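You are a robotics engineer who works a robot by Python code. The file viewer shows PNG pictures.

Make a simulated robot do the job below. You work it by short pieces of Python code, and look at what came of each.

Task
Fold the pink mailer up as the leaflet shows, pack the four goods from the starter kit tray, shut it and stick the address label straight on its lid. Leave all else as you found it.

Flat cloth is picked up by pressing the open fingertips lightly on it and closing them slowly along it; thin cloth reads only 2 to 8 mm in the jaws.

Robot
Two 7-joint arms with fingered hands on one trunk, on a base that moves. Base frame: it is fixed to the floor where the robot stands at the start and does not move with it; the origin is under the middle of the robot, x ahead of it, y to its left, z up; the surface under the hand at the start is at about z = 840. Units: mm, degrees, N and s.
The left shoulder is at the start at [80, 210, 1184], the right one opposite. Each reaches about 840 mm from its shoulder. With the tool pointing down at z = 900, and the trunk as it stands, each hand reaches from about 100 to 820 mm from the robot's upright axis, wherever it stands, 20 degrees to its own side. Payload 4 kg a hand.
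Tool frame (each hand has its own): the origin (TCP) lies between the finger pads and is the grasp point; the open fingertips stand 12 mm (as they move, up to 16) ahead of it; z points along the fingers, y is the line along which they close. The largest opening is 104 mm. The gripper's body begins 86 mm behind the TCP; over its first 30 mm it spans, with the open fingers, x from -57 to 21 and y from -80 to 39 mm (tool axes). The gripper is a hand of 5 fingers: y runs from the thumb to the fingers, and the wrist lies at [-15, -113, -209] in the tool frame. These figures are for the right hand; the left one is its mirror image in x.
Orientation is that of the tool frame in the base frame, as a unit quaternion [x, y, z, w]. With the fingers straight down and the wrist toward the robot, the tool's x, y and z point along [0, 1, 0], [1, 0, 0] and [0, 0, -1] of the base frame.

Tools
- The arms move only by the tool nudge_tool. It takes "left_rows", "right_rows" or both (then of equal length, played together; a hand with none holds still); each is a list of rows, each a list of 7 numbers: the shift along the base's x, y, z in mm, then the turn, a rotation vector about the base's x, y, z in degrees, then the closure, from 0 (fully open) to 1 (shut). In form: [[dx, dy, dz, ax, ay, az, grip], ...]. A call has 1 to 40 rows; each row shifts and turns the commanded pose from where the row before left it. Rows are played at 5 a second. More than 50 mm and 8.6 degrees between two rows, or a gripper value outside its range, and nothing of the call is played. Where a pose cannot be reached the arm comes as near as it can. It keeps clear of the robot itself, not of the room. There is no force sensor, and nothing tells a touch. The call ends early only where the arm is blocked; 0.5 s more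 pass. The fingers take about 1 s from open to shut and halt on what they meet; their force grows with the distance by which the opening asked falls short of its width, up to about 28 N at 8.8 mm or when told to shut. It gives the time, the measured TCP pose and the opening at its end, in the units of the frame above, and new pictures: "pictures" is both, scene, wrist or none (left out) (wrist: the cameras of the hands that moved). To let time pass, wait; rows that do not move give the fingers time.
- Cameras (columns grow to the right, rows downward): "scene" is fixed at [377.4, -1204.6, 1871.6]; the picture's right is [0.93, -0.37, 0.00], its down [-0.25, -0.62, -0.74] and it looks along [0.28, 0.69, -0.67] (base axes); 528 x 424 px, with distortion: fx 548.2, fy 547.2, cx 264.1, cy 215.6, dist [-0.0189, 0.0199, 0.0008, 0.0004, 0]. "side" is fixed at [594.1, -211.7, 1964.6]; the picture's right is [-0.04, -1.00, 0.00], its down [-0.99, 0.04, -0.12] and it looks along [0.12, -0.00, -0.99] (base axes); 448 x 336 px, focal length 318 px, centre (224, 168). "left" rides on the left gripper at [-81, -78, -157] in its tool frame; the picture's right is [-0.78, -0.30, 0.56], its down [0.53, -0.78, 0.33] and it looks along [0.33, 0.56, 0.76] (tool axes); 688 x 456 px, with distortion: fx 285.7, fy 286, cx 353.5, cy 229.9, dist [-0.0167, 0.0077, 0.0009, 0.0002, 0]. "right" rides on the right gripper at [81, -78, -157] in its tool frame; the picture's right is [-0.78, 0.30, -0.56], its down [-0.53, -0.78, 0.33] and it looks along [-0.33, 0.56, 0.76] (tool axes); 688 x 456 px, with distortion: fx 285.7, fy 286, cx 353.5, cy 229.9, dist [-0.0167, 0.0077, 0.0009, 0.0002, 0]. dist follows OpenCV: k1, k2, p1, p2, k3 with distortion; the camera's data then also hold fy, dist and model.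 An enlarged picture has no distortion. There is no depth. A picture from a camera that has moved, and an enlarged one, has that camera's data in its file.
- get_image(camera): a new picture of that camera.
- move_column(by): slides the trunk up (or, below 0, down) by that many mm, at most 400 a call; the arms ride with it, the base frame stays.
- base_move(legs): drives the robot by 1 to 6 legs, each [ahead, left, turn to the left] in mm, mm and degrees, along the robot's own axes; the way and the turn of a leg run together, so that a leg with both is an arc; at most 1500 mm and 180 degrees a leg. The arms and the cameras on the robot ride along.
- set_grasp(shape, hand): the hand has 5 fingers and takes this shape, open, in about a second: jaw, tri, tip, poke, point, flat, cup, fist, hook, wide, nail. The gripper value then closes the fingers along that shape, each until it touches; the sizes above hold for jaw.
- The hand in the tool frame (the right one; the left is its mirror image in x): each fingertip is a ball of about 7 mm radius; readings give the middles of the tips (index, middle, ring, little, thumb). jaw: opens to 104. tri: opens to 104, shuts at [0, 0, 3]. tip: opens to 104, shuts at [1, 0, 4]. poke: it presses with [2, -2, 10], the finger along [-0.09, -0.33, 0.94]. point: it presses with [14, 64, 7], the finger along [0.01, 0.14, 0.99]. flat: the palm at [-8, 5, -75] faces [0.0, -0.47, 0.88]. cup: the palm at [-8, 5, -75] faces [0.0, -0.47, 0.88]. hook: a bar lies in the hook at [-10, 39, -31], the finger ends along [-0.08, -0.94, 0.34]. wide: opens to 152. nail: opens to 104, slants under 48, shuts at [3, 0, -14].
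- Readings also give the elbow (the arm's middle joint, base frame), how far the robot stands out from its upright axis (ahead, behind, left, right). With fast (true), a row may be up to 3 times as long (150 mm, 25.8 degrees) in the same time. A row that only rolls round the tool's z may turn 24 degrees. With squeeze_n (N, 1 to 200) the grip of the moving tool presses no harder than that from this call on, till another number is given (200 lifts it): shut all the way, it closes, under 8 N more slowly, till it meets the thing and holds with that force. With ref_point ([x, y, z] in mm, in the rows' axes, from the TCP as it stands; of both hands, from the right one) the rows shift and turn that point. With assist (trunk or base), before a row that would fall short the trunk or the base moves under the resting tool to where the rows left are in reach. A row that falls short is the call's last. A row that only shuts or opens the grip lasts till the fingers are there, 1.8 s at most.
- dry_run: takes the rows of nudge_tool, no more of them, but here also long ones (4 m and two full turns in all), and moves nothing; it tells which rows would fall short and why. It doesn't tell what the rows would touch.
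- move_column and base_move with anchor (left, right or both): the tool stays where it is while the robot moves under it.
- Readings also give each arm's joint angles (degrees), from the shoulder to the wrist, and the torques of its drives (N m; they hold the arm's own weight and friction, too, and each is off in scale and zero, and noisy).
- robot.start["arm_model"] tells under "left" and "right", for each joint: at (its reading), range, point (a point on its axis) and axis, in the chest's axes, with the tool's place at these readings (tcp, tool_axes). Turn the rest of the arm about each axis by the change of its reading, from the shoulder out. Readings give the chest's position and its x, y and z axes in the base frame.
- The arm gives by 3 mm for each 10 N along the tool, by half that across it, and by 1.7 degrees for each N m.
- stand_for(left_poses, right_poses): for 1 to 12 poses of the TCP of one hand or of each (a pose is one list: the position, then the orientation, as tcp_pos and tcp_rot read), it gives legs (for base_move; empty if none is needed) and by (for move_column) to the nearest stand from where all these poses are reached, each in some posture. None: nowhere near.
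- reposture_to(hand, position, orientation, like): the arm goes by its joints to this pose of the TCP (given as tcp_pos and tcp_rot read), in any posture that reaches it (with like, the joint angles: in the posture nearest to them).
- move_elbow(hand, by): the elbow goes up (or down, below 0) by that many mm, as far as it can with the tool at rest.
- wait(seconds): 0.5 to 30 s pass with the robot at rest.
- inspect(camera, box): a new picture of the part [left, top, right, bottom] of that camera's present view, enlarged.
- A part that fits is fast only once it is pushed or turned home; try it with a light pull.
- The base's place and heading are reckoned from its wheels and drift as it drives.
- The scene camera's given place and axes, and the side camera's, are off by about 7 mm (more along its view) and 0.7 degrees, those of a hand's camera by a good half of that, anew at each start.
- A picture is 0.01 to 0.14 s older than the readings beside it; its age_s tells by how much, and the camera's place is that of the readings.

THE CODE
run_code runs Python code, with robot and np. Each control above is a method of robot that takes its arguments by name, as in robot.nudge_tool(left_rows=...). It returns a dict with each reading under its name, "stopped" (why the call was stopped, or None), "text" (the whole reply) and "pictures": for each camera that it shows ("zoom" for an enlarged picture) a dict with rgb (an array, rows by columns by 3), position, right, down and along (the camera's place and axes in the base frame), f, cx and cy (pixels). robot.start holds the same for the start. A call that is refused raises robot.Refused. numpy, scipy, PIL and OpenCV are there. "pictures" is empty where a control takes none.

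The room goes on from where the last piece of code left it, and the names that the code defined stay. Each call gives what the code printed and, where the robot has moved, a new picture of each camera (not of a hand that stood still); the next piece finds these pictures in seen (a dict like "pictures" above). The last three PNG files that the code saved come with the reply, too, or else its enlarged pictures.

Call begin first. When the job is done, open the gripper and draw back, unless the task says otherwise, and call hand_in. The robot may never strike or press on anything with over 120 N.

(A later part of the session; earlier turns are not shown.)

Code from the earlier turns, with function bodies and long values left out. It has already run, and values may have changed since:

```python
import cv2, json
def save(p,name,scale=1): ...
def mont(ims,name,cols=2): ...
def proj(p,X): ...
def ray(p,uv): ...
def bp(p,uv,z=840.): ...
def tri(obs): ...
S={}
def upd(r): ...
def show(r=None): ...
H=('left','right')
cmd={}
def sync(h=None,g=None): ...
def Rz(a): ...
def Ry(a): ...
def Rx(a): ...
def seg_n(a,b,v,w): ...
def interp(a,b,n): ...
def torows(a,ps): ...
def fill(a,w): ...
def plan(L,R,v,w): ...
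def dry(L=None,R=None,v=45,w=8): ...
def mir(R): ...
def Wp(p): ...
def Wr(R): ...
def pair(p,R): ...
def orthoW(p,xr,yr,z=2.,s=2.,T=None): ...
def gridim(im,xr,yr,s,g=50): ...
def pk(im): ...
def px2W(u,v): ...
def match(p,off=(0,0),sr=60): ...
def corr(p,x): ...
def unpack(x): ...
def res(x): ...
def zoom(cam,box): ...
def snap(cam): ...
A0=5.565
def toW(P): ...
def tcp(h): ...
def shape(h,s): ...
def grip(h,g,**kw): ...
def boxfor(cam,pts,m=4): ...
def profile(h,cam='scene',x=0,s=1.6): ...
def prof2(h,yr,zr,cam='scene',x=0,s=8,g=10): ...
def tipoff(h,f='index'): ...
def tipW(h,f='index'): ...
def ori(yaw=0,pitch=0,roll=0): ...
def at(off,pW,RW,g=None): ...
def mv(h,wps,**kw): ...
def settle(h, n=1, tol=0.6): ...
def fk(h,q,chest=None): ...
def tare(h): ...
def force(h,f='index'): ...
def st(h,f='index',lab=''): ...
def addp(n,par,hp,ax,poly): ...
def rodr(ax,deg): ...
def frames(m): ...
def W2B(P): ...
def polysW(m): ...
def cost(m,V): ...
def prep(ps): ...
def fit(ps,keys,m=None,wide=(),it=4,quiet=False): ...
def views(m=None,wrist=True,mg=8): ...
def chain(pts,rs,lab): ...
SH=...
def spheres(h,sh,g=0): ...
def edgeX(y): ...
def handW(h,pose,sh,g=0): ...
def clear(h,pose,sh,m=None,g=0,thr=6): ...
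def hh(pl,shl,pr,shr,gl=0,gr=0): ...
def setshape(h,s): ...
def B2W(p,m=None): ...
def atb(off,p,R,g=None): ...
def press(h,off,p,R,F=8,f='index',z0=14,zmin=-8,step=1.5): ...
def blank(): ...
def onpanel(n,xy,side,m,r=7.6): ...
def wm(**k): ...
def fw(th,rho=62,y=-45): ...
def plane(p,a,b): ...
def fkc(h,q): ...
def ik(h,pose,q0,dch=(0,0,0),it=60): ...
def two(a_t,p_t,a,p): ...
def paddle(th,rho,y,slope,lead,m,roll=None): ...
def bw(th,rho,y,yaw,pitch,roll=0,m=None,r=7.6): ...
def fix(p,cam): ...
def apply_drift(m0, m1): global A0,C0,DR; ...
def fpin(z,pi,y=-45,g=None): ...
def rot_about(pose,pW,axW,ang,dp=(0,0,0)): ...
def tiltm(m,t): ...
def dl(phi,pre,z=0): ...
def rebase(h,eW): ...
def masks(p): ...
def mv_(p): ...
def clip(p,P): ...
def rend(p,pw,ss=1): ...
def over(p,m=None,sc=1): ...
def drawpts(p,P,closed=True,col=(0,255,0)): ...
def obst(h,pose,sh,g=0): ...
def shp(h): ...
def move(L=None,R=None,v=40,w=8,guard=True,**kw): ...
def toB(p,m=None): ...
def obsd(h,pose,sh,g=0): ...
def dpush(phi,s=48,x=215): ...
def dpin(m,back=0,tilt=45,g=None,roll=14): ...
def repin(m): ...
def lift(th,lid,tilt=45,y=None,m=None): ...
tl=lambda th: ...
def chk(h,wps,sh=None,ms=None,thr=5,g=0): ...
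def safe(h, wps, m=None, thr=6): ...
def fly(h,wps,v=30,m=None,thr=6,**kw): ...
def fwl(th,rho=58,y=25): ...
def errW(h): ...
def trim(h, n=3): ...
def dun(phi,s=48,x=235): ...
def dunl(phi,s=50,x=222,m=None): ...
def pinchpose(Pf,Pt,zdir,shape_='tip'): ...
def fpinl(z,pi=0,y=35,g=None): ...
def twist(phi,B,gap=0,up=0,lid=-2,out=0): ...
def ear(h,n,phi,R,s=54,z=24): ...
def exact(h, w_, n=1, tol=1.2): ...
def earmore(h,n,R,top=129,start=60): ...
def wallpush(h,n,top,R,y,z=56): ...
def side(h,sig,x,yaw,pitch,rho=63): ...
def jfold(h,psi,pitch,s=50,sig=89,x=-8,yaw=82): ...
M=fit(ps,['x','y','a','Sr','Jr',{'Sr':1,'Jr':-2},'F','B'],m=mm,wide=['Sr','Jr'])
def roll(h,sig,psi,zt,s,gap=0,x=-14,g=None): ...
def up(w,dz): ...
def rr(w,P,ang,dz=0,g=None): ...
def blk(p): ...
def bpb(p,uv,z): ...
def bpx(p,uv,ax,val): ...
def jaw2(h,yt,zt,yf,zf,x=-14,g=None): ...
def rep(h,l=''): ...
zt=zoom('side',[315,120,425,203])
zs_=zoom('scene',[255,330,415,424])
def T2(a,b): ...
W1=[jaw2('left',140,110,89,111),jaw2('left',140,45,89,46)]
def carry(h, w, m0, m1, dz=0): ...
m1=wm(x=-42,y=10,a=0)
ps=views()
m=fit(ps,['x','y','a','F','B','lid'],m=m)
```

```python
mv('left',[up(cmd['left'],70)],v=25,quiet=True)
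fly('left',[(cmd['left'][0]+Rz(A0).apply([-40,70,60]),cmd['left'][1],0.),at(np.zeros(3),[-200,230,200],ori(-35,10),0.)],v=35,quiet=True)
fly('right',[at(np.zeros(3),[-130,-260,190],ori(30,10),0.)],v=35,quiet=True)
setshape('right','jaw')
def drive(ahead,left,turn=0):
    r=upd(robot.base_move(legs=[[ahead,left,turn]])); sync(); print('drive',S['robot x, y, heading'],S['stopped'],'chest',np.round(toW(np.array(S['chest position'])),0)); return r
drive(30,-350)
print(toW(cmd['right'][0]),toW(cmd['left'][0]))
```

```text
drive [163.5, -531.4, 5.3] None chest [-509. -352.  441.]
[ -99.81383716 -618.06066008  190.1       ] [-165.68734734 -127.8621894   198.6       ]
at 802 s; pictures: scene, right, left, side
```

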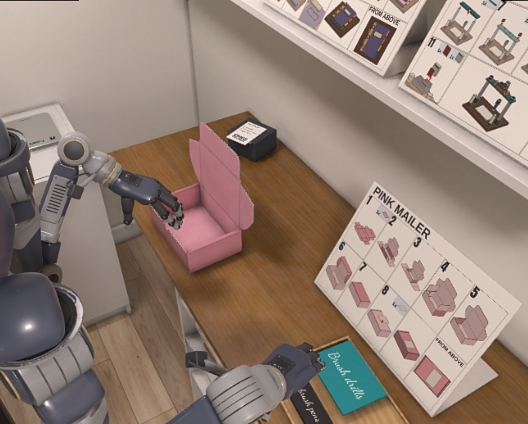

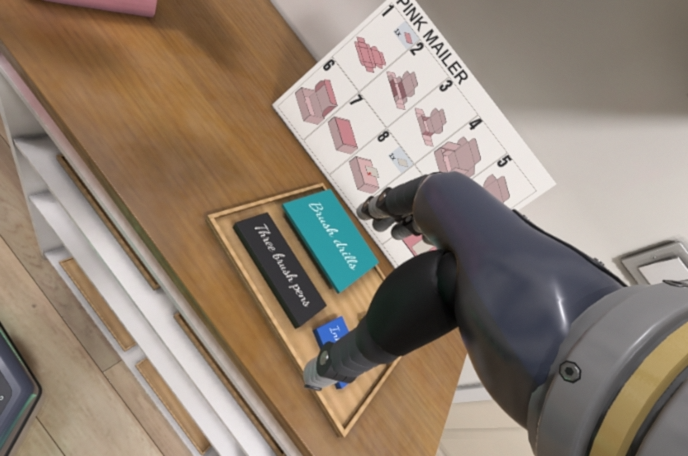

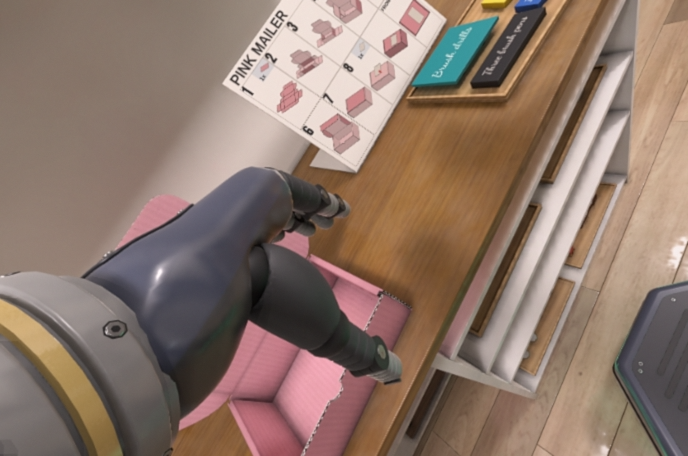

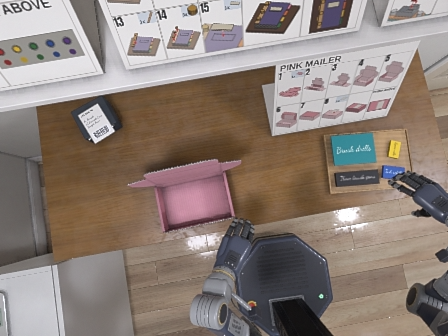

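```python
zr=zoom('right',[200,165,420,340]); zl=zoom('left',[390,0,570,115])
zr2=zoom('right',[270,175,390,305])
mont([zr['rgb'],zl['rgb'],zr2['rgb'],zoom('left',[400,20,510,110])['rgb']],'a.png')
print(toW(zr['position']),toW(zl['position']))
```

```text
[-233.36695604 -599.55249553  332.31008569] [-300.89084115 -131.94169231  340.27316655]
at 805 s; pictures: a.png
```

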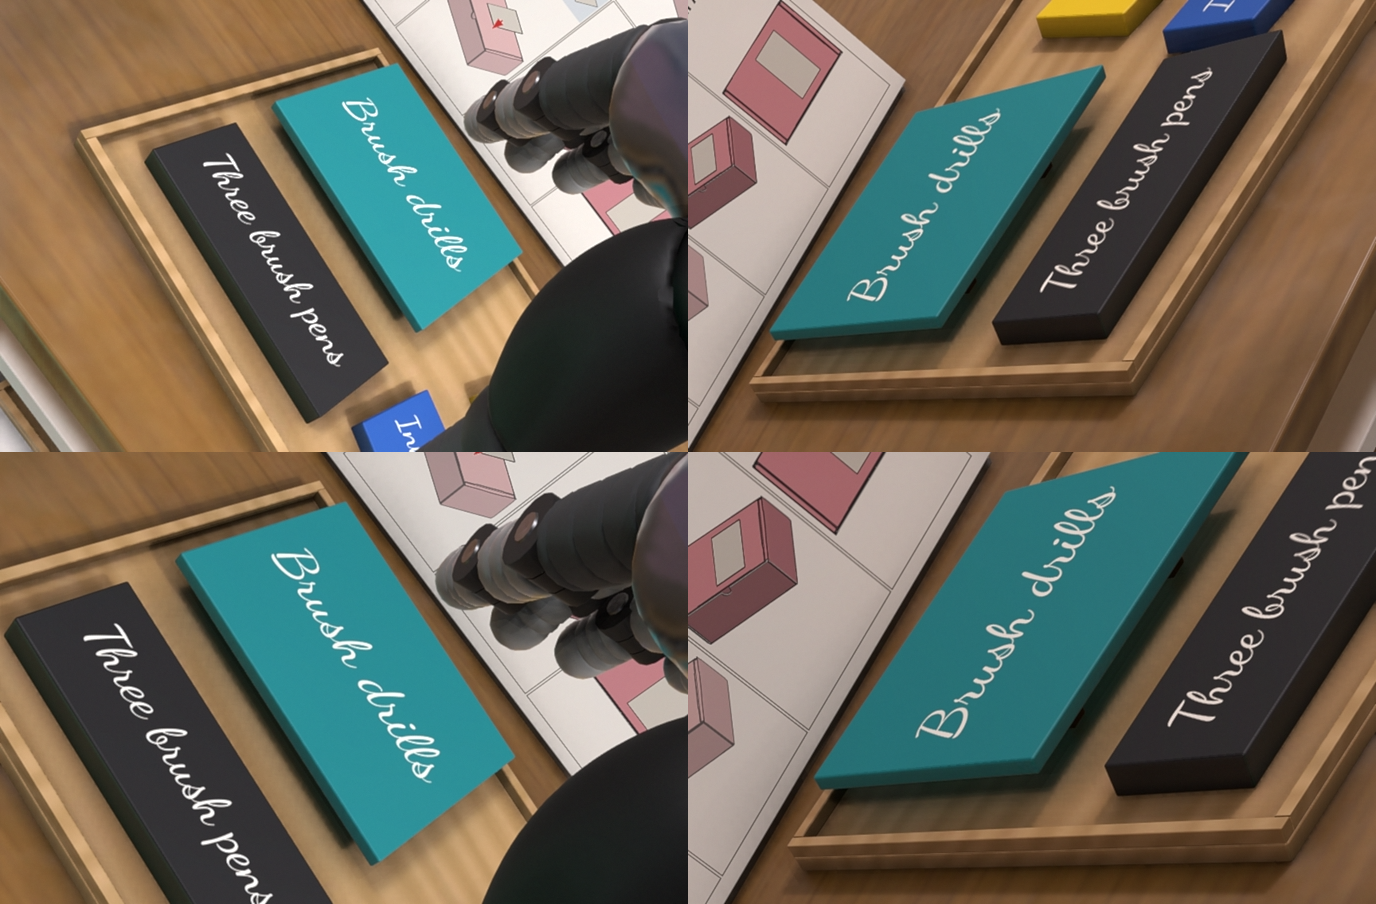

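```python
def T3(*obs):
    X,r=tri(list(obs)); return np.round(toW(X),1),r
L=lambda u,v:(zl,(u-688,v)); Rr=lambda u,v:(zr,(u,v)); Sd=lambda u,v:(zt,(u/1.6,v/1.6))
for n,o,s in [('teal BL',[Rr(397,64),L(772,329)],Sd(107,103)),('teal FL',[Rr(276,102),L(938,317)],Sd(128,295)),('teal FR',[Rr(421,326),L(1103,66)],Sd(401,273)),('teal BR',[Rr(521,255),L(916,112)],Sd(376,84)),
  ('teal FL low',[Rr(273,111),L(942,329)],None),
  ('blk BL',[Rr(236,123),L(993,322)],Sd(135,342)),('blk FL',[Rr(154,149),L(1103,314)],Sd(145,434)),('blk FR',[Rr(320,413),L(1282,31)],Sd(422,410)),('blk BR',[Rr(387,363),L(1170,57)],Sd(409,320)),('blk FL low',[Rr(145,163),L(1107,338)],None),
  ('tray FL',[Rr(78,132),L(1135,369)],Sd(103,478)),('tray BL',[Rr(378,47),L(750,377)],Sd(57,95))]:
    print(n,*T3(*o), *(T3(*o,s) if s else ()))
ps=[snap('left')]; m=fit(ps,['x','y','a'])
fly('right',[at(np.zeros(3),[-70,-740,150],ori(30,10),0.)],v=35,quiet=True)
p2=snap('right'); save(p2,'b.png',1.5)
```

```text
teal BL [ 132.8 -502.1   26.8] [0.9 0.9] [ 134.5 -498.5   24.4] [3.2 4.6 7. ]
teal FL [  30.2 -496.2   25.8] [1. 1.] [  30.4 -492.1   24.1] [4.  4.1 7. ]
teal FR [  21.7 -641.    26.9] [1.3 1.3] [  21.9 -637.9   25.9] [3.6 3.  5.6]
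teal BR [ 126.4 -649.4   25.2] [0.2 0.2] [ 126.1 -645.5   24.3] [4.  3.1 6.7]
teal FL low [  32.  -497.6   17.6] [0.8 0.8]
blk BL [   5.3 -496.6   18.9] [0.9 0.9] [   5.3 -493.1   17.5] [3.5 3.5 6. ]
blk FL [ -44.3 -493.9   18.9] [1.8 1.8] [ -44.3 -490.2   17.4] [4.  3.9 6.2]
blk FR [ -51.5 -641.4   19.6] [1.5 1.5] [ -51.7 -638.3   19. ] [3.6 2.7 5. ]
blk BR [  -5.  -644.7   20.1] [1.5 1.5] [  -4.  -641.8   18.3] [3.5 3.8 6.1]
blk FL low [ -43.4 -494.2    5.9] [0.7 0.7]
tray FL [ -66.5 -470.4   11.5] [1.3 1.3] [ -65.6 -466.7    9.2] [2.9 4.7 6.2]
tray BL [ 142.  -482.1   14.9] [0.3 0.3] [ 144.5 -477.9   11.9] [3.3 5.7 8.2]
fit {'F': 88.2, 'B': 87.8, 'lid': -0.6, 'T': -1, 'eFl': 90, 'eBl': 90, 'Sl': 90, 'eFr': 90, 'eBr': 90, 'Sr': 90, 'x': -27.8, 'y': -2, 'a': 3.6, 'Jl': 180, 'Jr': 180}
at 810 s; pictures: scene, right, side, b.png
```

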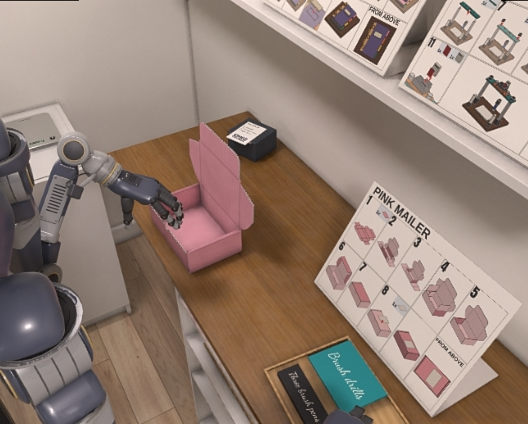

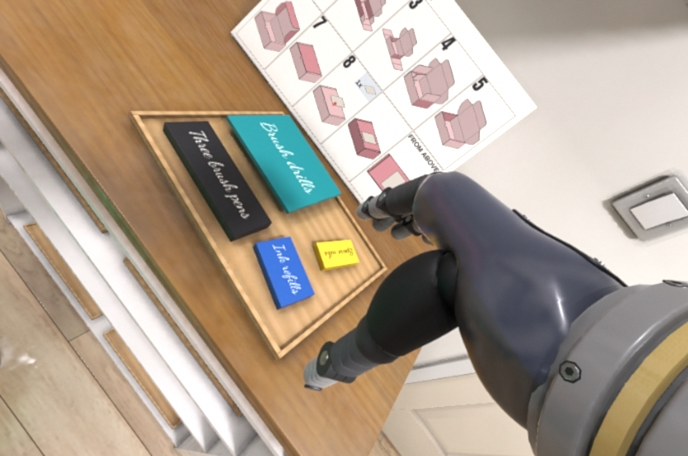

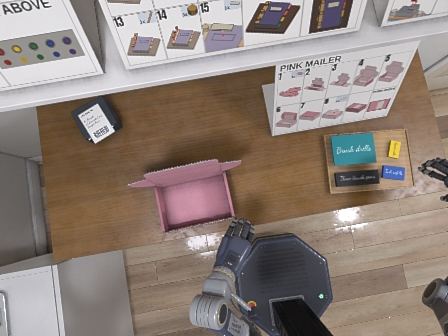

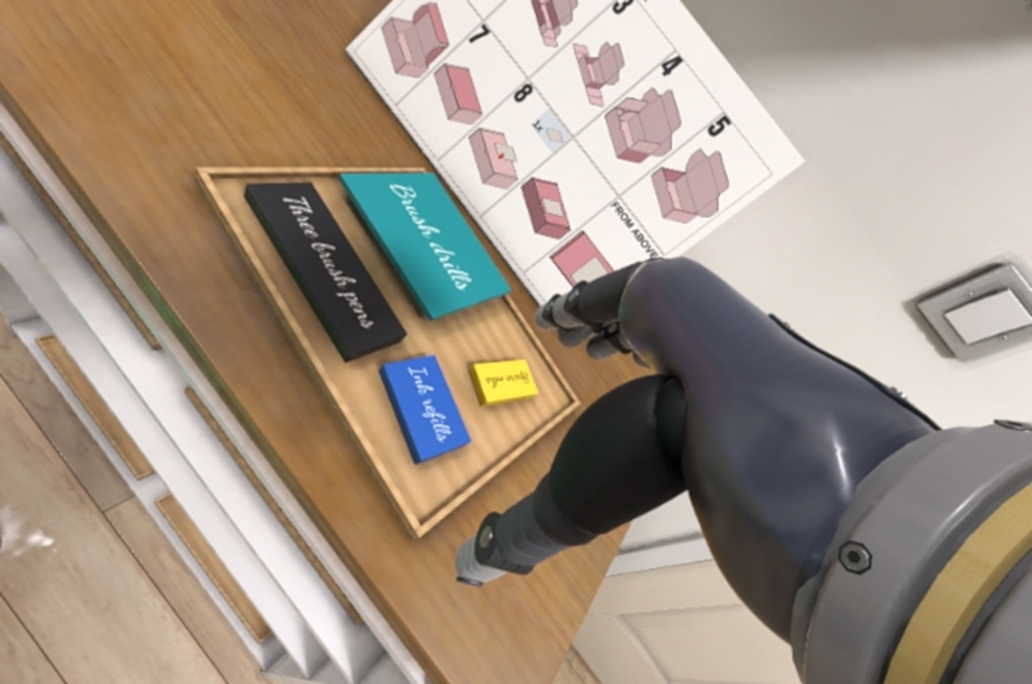

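```python
oldpos=zr['position'].copy()
apply_drift(M,wm(y=M['y']-11.5,x=M['x']+0.5))
zq=zoom('right',[245,215,395,320])
zt2=zoom('side',[370,130,418,186])
mont([zq['rgb'],zt2['rgb']],'a.png')
print(setshape('right','wide'))
for g in (0.1,0.2,0.3,0.4):
    grip('right',g); upd(robot.wait(seconds=0.6)); print(g,S['right_width'],S['right_fingertips'])
print(SH.keys())
```

```text
drift [  1.6 -11.4   0. ] 0.0
[[6.0, 81.5, -15.1], [-10.7, 83.2, -13.6], [-28.0, 82.7, -16.6], [-45.0, 76.1, -36.2], [0.1, -84.1, -14.8]]
0.1 136.2 [[6.0, 74.7, -7.2], [-10.9, 74.5, -6.1], [-26.5, 75.7, -9.9], [-43.0, 70.5, -29.3], [-0.1, -76.5, -8.2]]
0.2 122.4 [[5.9, 66.7, -3.6], [-10.8, 68.7, -1.1], [-27.1, 67.4, -5.0], [-43.1, 64.2, -24.4], [0.2, -68.2, -2.7]]
0.3 105.1 [[5.9, 60.4, 1.3], [-9.9, 60.4, 4.4], [-27.8, 61.5, 0.1], [-41.7, 55.6, -17.7], [0.2, -61.4, 0.8]]
0.4 88.9 [[6.2, 52.0, 4.0], [-10.8, 52.5, 4.1], [-26.7, 54.0, -0.5], [-42.6, 49.5, -14.9], [-0.1, -53.2, 2.8]]
dict_keys(['point', 'poke', 'tip0', 'tip1', 'jaw0', 'jaw1', 'flat', 'nail'])
at 823 s; pictures: scene, right, side, a.png
```

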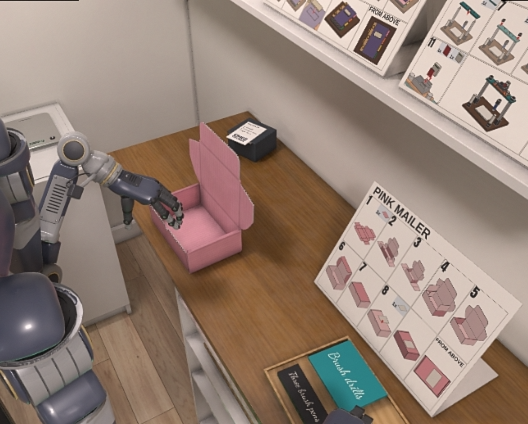

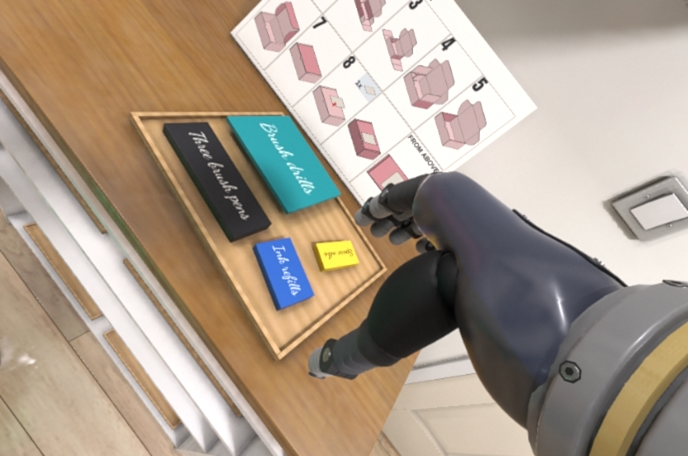

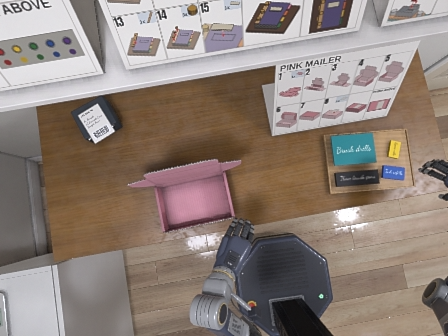

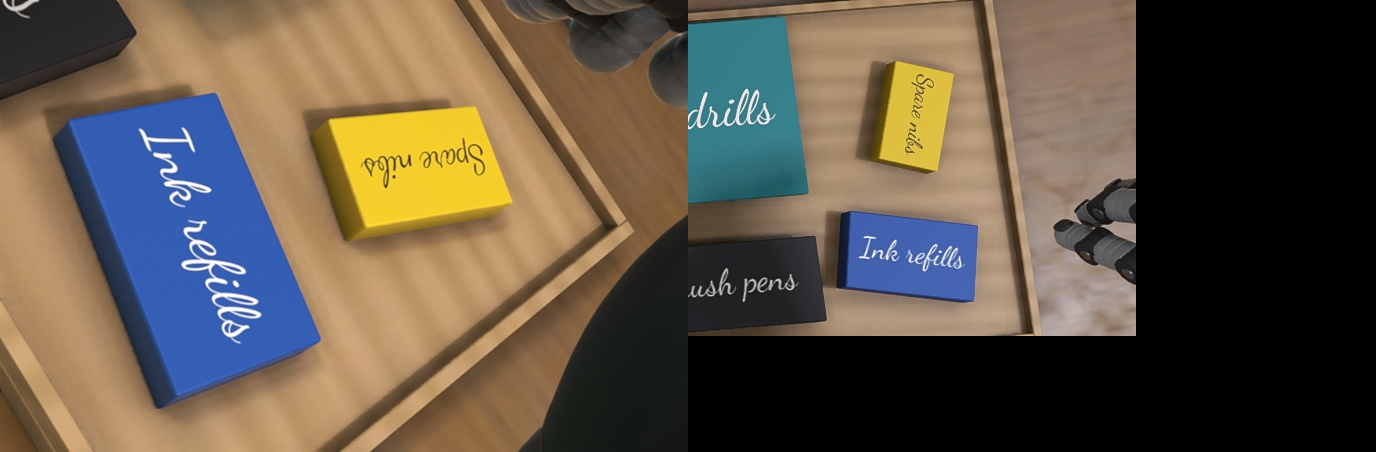

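```python
Q_=lambda u,v:(zq,(u,v)); Z_=lambda u,v:(zt2,(u-688,v))
ink=[T3(Q_(*a),Z_(*b)) for a,b in [((216,93),(851,211)),((69,119),(848,286)),((177,392),(974,302)),((320,340),(977,225))]]
nib=[T3(Q_(*a),Z_(*b)) for a,b in [((477,106),(894,61)),((328,119),(879,158)),((363,226),(937,172)),((512,203),(954,73))]]
print(ink,nib,sep='\n')
def height(p,top,uvb):
    o=toW(p['position']); d=Rz(-A0).apply(ray(p,uvb)); t=((top[:2]-o[:2])@d[:2])/(d[:2]@d[:2]); return (o+t*d)[2]
print('ink bottom',height(zq,ink[1][0],(53,138)),height(zq,ink[2][0],(159,408)),'nib bottom',height(zq,nib[2][0],(347,240)))
def rect(P):
    P=np.array(P); c=P.mean(0); ex=((P[0]-P[1])+(P[3]-P[2]))/2; ey=((P[0]-P[3])+(P[1]-P[2]))/2
    a=(np.degrees(np.arctan2(ex[1],ex[0]))*np.linalg.norm(ex)**2+np.degrees(np.arctan2(-ey[0],ey[1]))*np.linalg.norm(ey)**2)/(ex@ex+ey@ey)
    return dict(x=round(c[0],1),y=round(c[1],1),top=round(c[2],1),a=round(a,1),lx=round(np.linalg.norm(ex),1),ly=round(np.linalg.norm(ey),1))
sh_=np.array([-0.5,11.5,0])
G={'ink':rect([p[0] for p in ink]),'nib':rect([p[0] for p in nib]),
   'pad':rect(np.array([[132.8,-502.1,26.8],[30.2,-496.2,25.8],[21.7,-641,26.9],[126.4,-649.4,25.2]])+sh_),
   'pen':rect(np.array([[5.3,-496.6,18.9],[-44.3,-493.9,18.9],[-51.5,-641.4,19.6],[-5,-644.7,20.1]])+sh_)}
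for k in G: print(k,G[k])
```

```text
[(array([   8.9, -657.3,   20.5]), array([0.5, 0.5])), (array([ -34.2, -646.5,   21.8]), array([0.8, 0.8])), (array([ -52.5, -717.4,   22. ]), array([0.5, 0.5])), (array([  -8.6, -729.1,   19.2]), array([0.7, 0.7]))]
[(array([  93.6, -700.3,   19.7]), array([0.4, 0.4])), (array([  37.5, -679.5,   20.1]), array([0.5, 0.5])), (array([  24.9, -711.3,   20.4]), array([0.7, 0.7])), (array([  81.6, -733. ,   19.5]), array([0.6, 0.6]))]
ink bottom 9.871368647912789 10.188702699174428 nib bottom 10.279390906367269
ink {'x': np.float64(-21.6), 'y': np.float64(-687.6), 'top': np.float64(20.9), 'a': np.float64(-14.2), 'lx': np.float64(45.0), 'ly': np.float64(73.6)}
nib {'x': np.float64(59.4), 'y': np.float64(-706.0), 'top': np.float64(19.9), 'a': np.float64(-20.7), 'lx': np.float64(60.3), 'ly': np.float64(34.5)}
pad {'x': np.float64(77.3), 'y': np.float64(-560.7), 'top': np.float64(26.2), 'a': np.float64(-3.3), 'lx': np.float64(103.9), 'ly': np.float64(146.2)}
pen {'x': np.float64(-24.4), 'y': np.float64(-557.7), 'top': np.float64(19.4), 'a': np.float64(-3.4), 'lx': np.float64(48.1), 'ly': np.float64(148.1)}
at 823 s; pictures: none, as the robot has not moved
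```

```python
Z3=np.zeros(3)
fly('left',[at(Z3,[-215,70,220],ori(-15,10),0.)],v=35,quiet=True)
fly('right',[at(Z3,[-60,-700,170],ori(10,5),0.23)],v=35,quiet=True)
drive(0,160)
def boxW(g,bot=5.3):
    c=np.array([[sx*g['lx']/2,sy*g['ly']/2,0] for sx,sy in((1,1),(-1,1),(-1,-1),(1,-1))]); P=Rz(g['a']).apply(c)+[g['x'],g['y'],0]
    return P+[0,0,g['top']],P+[0,0,g.get('bot',bot)]
G['pad']['bot']=17.7
def overG(p,keys=None,sc=1):
    im=p['rgb'].copy() if sc==1 else cv2.resize(p['rgb'],None,fx=sc,fy=sc,interpolation=cv2.INTER_CUBIC)
    o=im.copy()
    for k in keys or G:
        T_,B_=boxW(G[k])
        if np.any((Wp(T_)-p['position'])@p['along']<30): continue
        f=lambda P: np.round((proj(p,Wp(P))*sc-0.5)*16).astype(np.int32)
        cv2.polylines(o,[f(T_)],True,(255,0,0),1,cv2.LINE_AA,4)
        for a,b in zip(f(T_),f(B_)): cv2.line(o,tuple(int(v) for v in a),tuple(int(v) for v in b),(255,0,0),1,cv2.LINE_AA,4)
    return cv2.addWeighted(o,0.7,im,0.3,0)
def zoomG(cam,keys,mg=15):
    P=Wp(np.concatenate([np.concatenate(boxW(G[k])) for k in keys])); return zoom(cam,boxfor(cam,P,mg))
fly('right',[at(Z3,[-20,-640,130],ori(5,5),0.23)],v=35,quiet=True)
za=zoomG('right',list(G)); pl=snap('left')
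m=fit([pl],['x','y','a'])
mont([overG(za),over(pl,M)],'a.png')
```

```text
drive [150.7, -374.8, 5.8] None chest [-507. -178.  439.]
right err [ 1.1 -2.4 -3. ] [ 0.3  0.1 -0.1] w 116.5 J [ 68  35 -34  86  44 -80 -32] elz 1026
fit {'F': 88.2, 'B': 87.8, 'lid': -0.6, 'T': -1, 'eFl': 90, 'eBl': 90, 'Sl': 90, 'eFr': 90, 'eBr': 90, 'Sr': 90, 'x': -27.8, 'y': 12, 'a': 4.8, 'Jl': 180, 'Jr': 180}
at 833 s; pictures: scene, right, left, side, a.png
```

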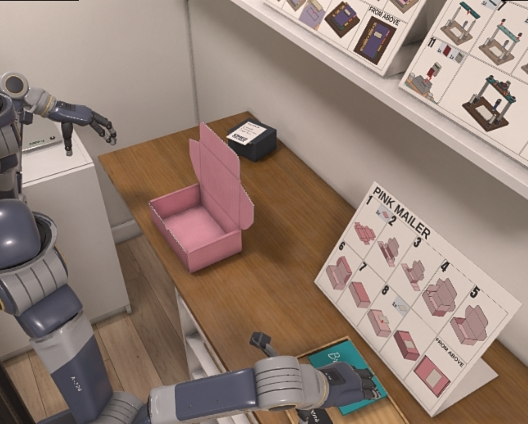

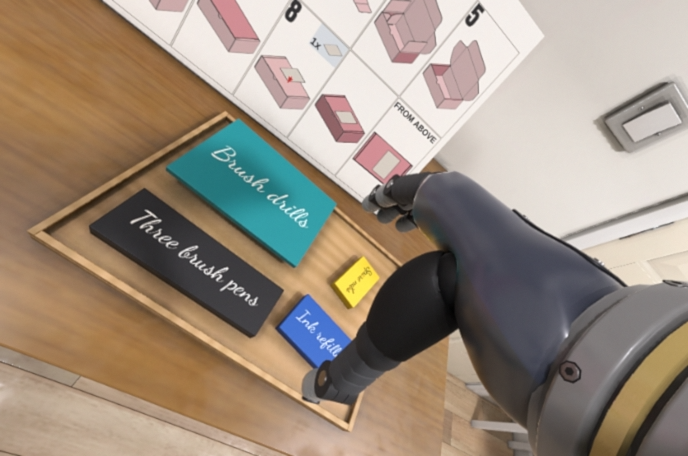

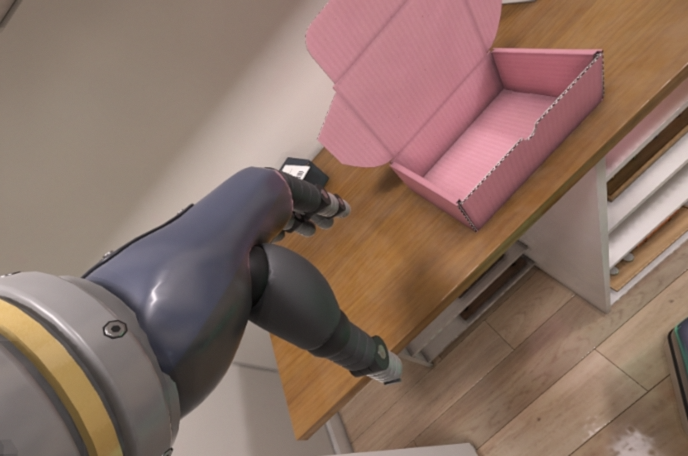

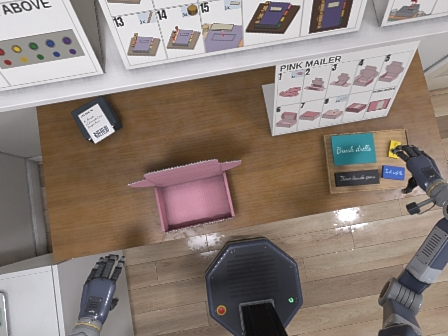

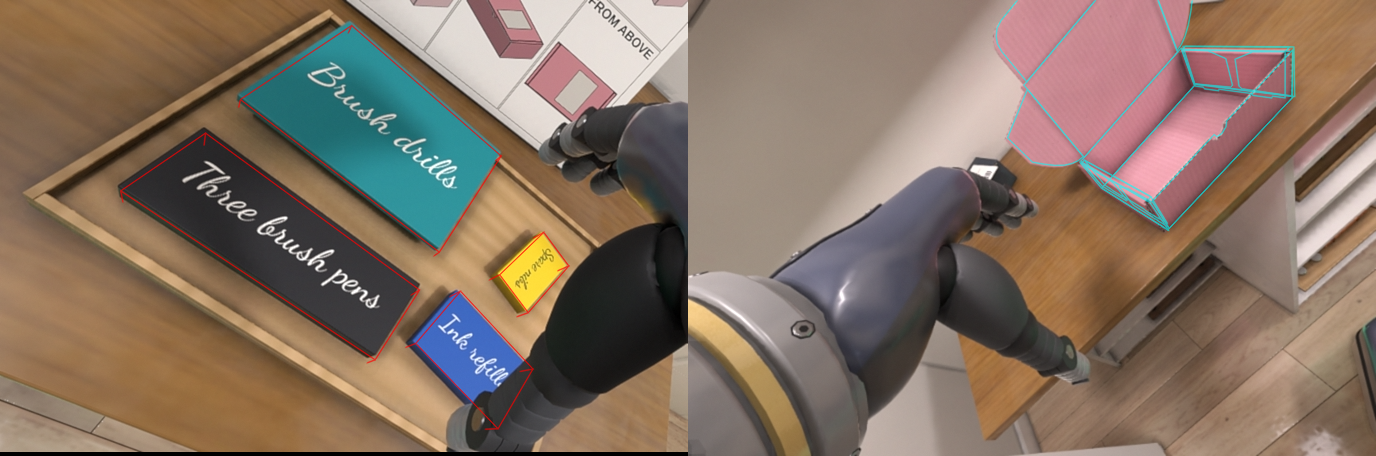

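```python
apply_drift(M,wm(y=M['y']+4,x=M['x']+0.8))
for h in H: cmd[h][2]=cmd[h][2]
def gpose(k,z,g,turn=0,ox=-4,dx=0):
    o=G[k]; R=ori(o['a']+turn); return at(np.array([ox,0,0.]),np.array([o['x'],o['y'],z])+Rz(o['a']+turn).apply([dx,0,0]),R,g)
def ppose(x,y,z,g=None,turn=0,ox=-4): return atb(np.array([ox,0,0.]),[x,y,z],ori(turn),g)
pk=[gpose('pad',90,0.22),gpose('pad',24.5,0.22)]
pc=[gpose('pad',125,0.22),at(Z3,[-45,-250,125],ori(5)),ppose(-3,0,125),ppose(-3,0,13)]
for w_ in pc[1:]+[ppose(-3,0,70),ppose(-3,0,40)]: print(clear('right',w_,'jaw',M,g=0,thr=10),'|',obst('right',w_,'jaw',0))
print(obst('right',pk[1],'jaw',0))
print(dry(None,pk+pc,30,8)[:200])
fly('right',pk[:1],quiet=True); print(trim('right'))
mv('right',[gpose('pad',45,0.22)],v=15,quiet=True); exact('right',gpose('pad',45,0.22))
za=zoomG('right',['pad'],40); zb=zoomG('scene',['pad'],30)
mont([overG(za,['pad','pen']),overG(zb,['pad','pen'])],'a.png')
print([np.round(tipW('right',f),1) for f in ('thumb','index','middle','ring')])
```

```text
drift [0.4 4.1 0. ] 0.0
 | 
 | 
base/m2:1 base/i2:2 base/t2:3 table/m2:3 table/i2:4 table/t2:5 base/r2:5 | 
F/t2:8 lid/m2:9 lid/m1:10 | 
F/t2:7 B/m2:8 B/m1:8 lid/m1:8 | 
leaf/m2:30
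every row is in reach
right fingertips at the last pose, as now bent (base frame): [[667.0, -113.0, 855.0], [671.0, -130.0, 853.0], [674.0, -146.0, 857.0], [674.0, -162.0, 878.0], [539.0, -141.0, 856.
[-0.6  0.6  0. ]
right err [ 1.7 -1.6 -2. ] [ 0.  -0.2 -0.3] w 115.4 J [ 47  36 -40  70  27 -62  -7] elz 1030
[array([  12.2, -551.7,   46.4]), array([ 143.4, -554.9,   46.3]), array([ 144.5, -571.5,   44.8]), array([ 141.6, -588.1,   49. ])]
at 841 s; pictures: scene, right, side, a.png
```

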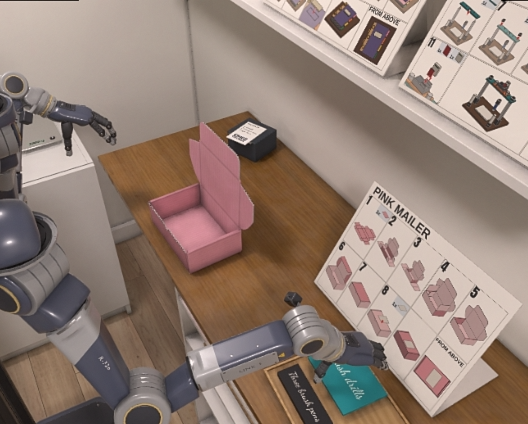

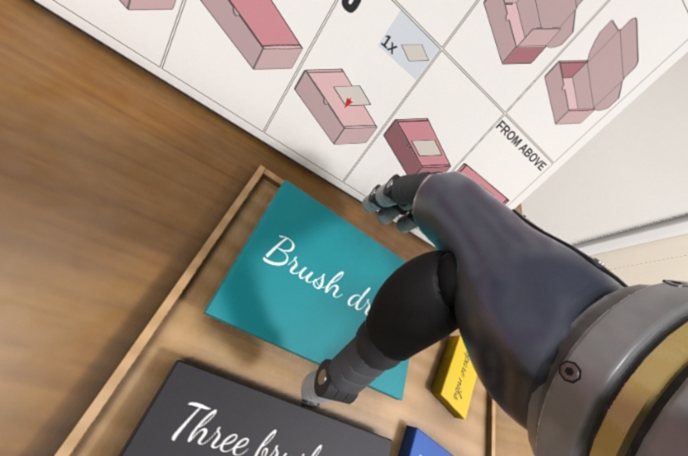

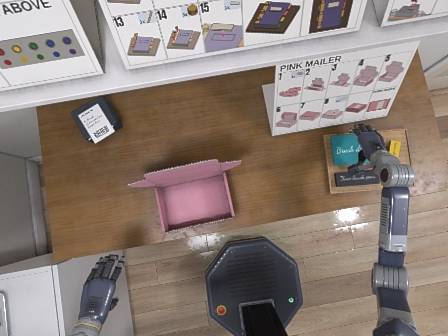

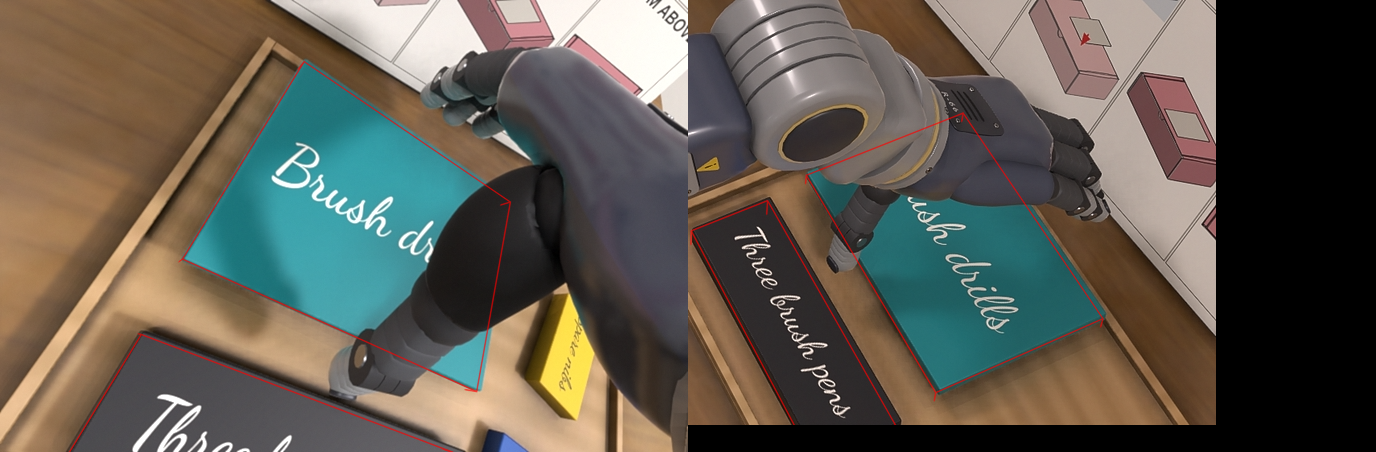

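```python
w_=gpose('pad',25,0.22)
mv('right',[w_],v=8,quiet=True); exact('right',w_); print(np.round(errW('right'),1))
grip('right',0.45,squeeze_n=12); upd(robot.wait(seconds=0.7))
print(S['right_width'],[np.round(tipW('right',f),1) for f in ('thumb','index','middle','ring')],np.round(errW('right'),1))
mv('right',[up(cmd['right'],10)],v=5,quiet=True)
mv('right',[up(cmd['right'],25)],v=12,quiet=True); print(S['right_width'])
za=snap('right'); zb=zoomG('scene',['pad'],40)
mont([za['rgb'],zb['rgb']],'a.png')
```

```text
[0.3 1.9 0.3]
98.5 [array([  19.1, -551.7,   23.7]), array([ 135.3, -552.4,   22.9]), array([ 134. , -570.9,   22.7]), array([ 133.7, -585.8,   26.7])] [0.7 1.3 1.1]
right err [-1.7 -2.8 -0.9] [-0.5  0.2 -0.3] w 97.3 J [ 48  37 -41  73  27 -64  -6] elz 1033
97.3
at 849 s; pictures: scene, right, side, a.png
```

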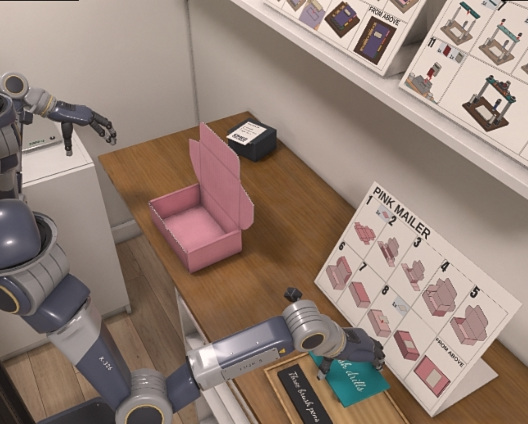

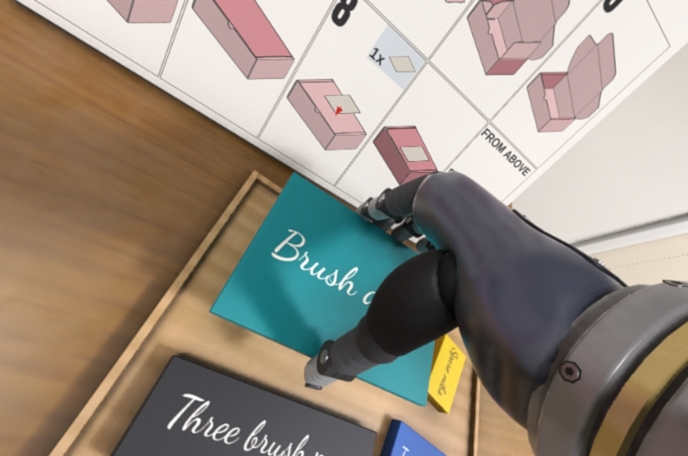

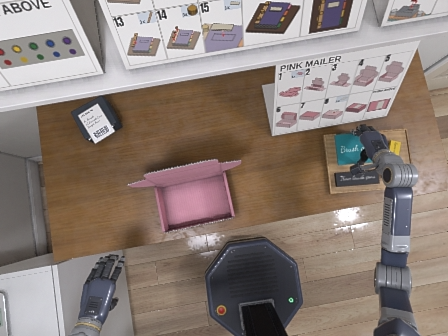

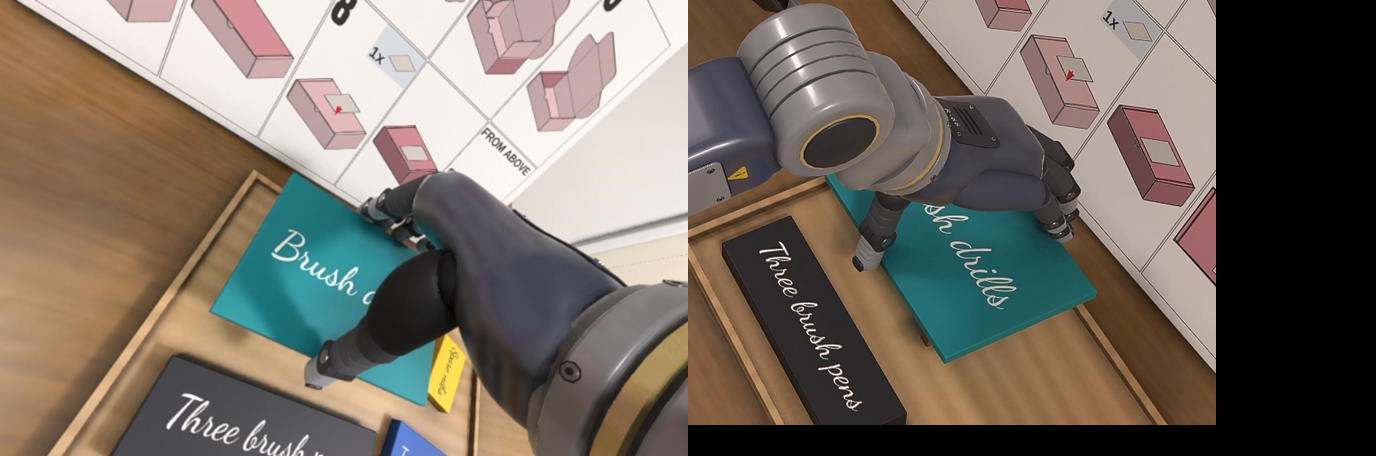

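```python
def held(k,h='right',z=None):
    p=toW(tcp(h)[0]); R=Rz(-A0)*tcp(h)[1]; a=np.degrees(np.arctan2(*R.apply([0,1,0])[[1,0]]))
    o=HOLD[k]; c=p+R.apply(o['off']); hgt=o['h']
    G[k].update(x=c[0],y=c[1],top=c[2],bot=c[2]-hgt,a=a+o['da'])
HOLD={'pad':dict(off=np.array([-4,0,-1.2]),h=8.5,da=0)}
held('pad'); za=snap('right'); i1=overG(za,['pad'])
g_=cmd['right'][2]
mv('right',[at(Z3,[40,-500,70],ori(0),g_),at(Z3,[-25,-300,80],ori(3),g_),at(Z3,[-25,-250,112],ori(4.8),g_)],v=18,w=3,quiet=True); print(S['right_width'])
mv('right',[ppose(-5,0,112,g_)],v=16,w=3,quiet=True); print(S['right_width'],trim('right'))
held('pad'); ps=views()
m=fit(ps,['x','y','a'])
mont([overG(dict(p,rgb=over(p,M)),['pad']) for p in ps],'a.png'); save(i1,'b.png')
```

```text
101.2
102.0 [-0.  -0.  -0.7]
fit {'F': 88.2, 'B': 87.8, 'lid': -0.6, 'T': -1, 'eFl': 90, 'eBl': 90, 'Sl': 90, 'eFr': 90, 'eBr': 90, 'Sr': 90, 'x': -30.0, 'y': 9.2, 'a': 4.5, 'Jl': 180, 'Jr': 180}
at 863 s; pictures: scene, right, side, a.png, b.png
```

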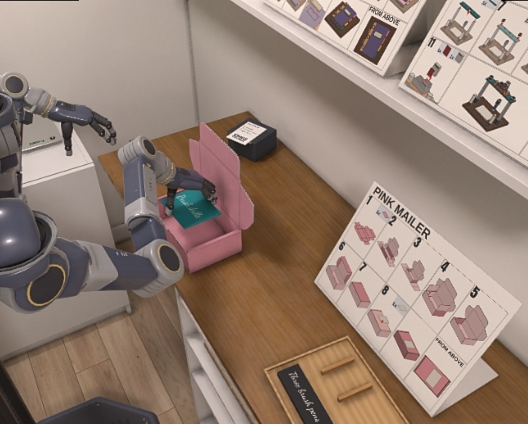

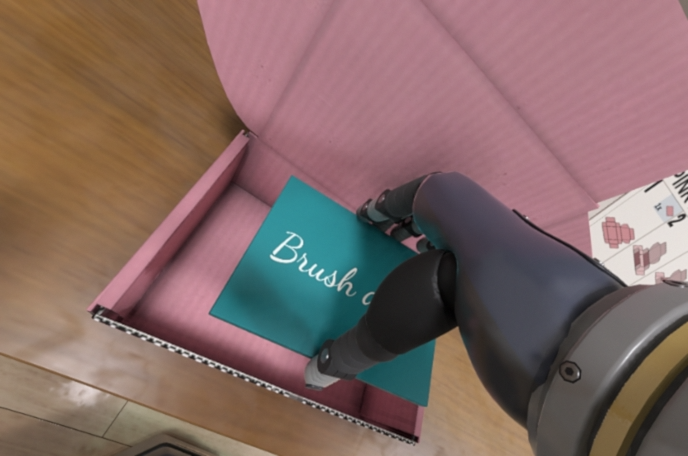

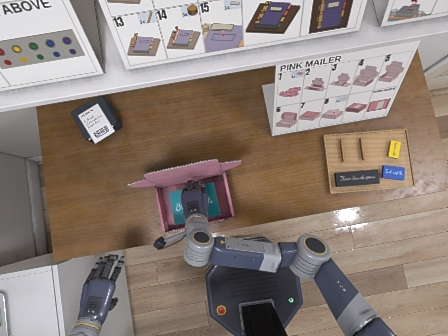

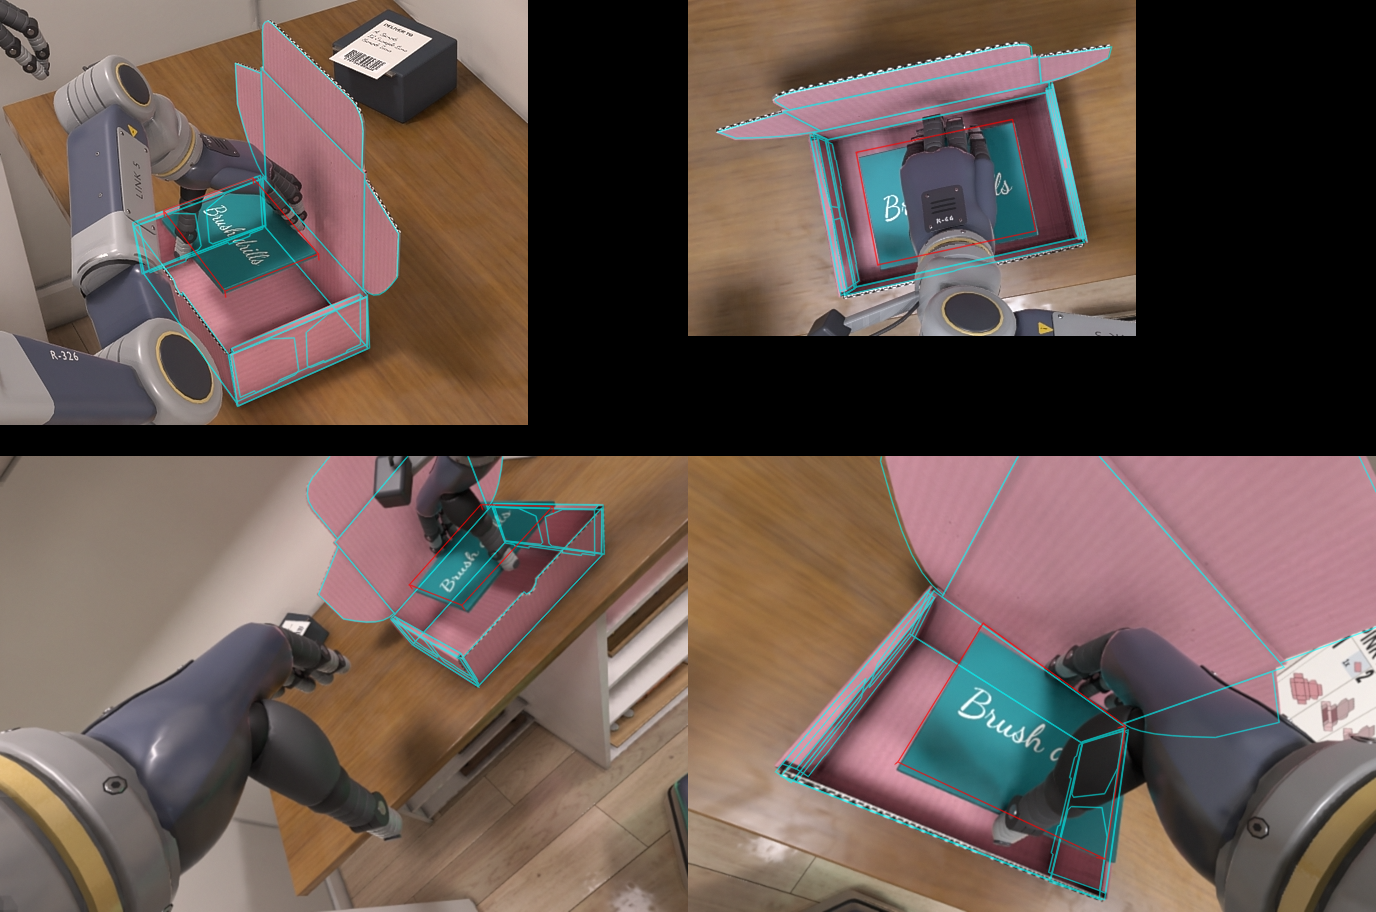

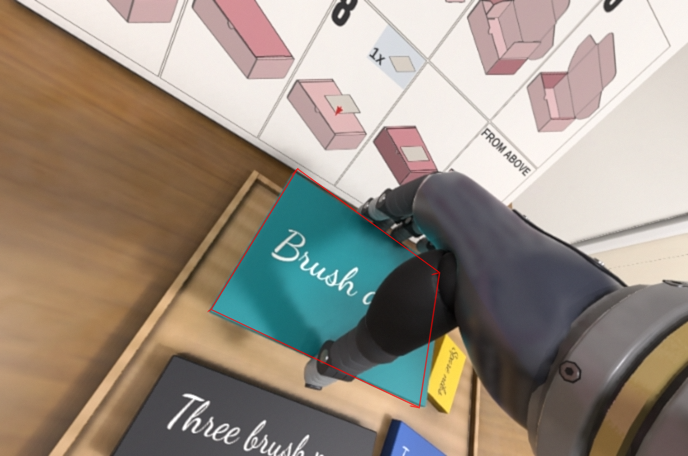

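```python
mv('right',[ppose(-1,0,100,g_),ppose(-0.5,0,50,g_)],v=10,w=3,quiet=True); rep('right')
zs=[zoom('side',boxfor('side',W2B(np.array([B2W([x,y,z]) for x in(-80,80) for y in(-120,120) for z in(0,75)])),5))['rgb'],snap('right')['rgb']]
mv('right',[ppose(-0.5,0,20,g_)],v=8,w=3,quiet=True); exact('right',ppose(-0.5,0,20,g_)); rep('right')
zs+=[zoom('left',[370,20,620,240])['rgb'],snap('right')['rgb']]
mont(zs,'a.png')
```

```text
[ 0.7  2.6 -0.8] 103.1 th [-58.2   5.9  46.9] ix [58.7 12.9 46.3] mid [57.2 -5.3 46. ]
 [ 0.9 -1.   0.8] 100.5 th [-58.8   2.1  18.9] ix [56.9  7.9 18. ] mid [57.  -8.9 17.6]
at 870 s; pictures: scene, right, side, a.png
```

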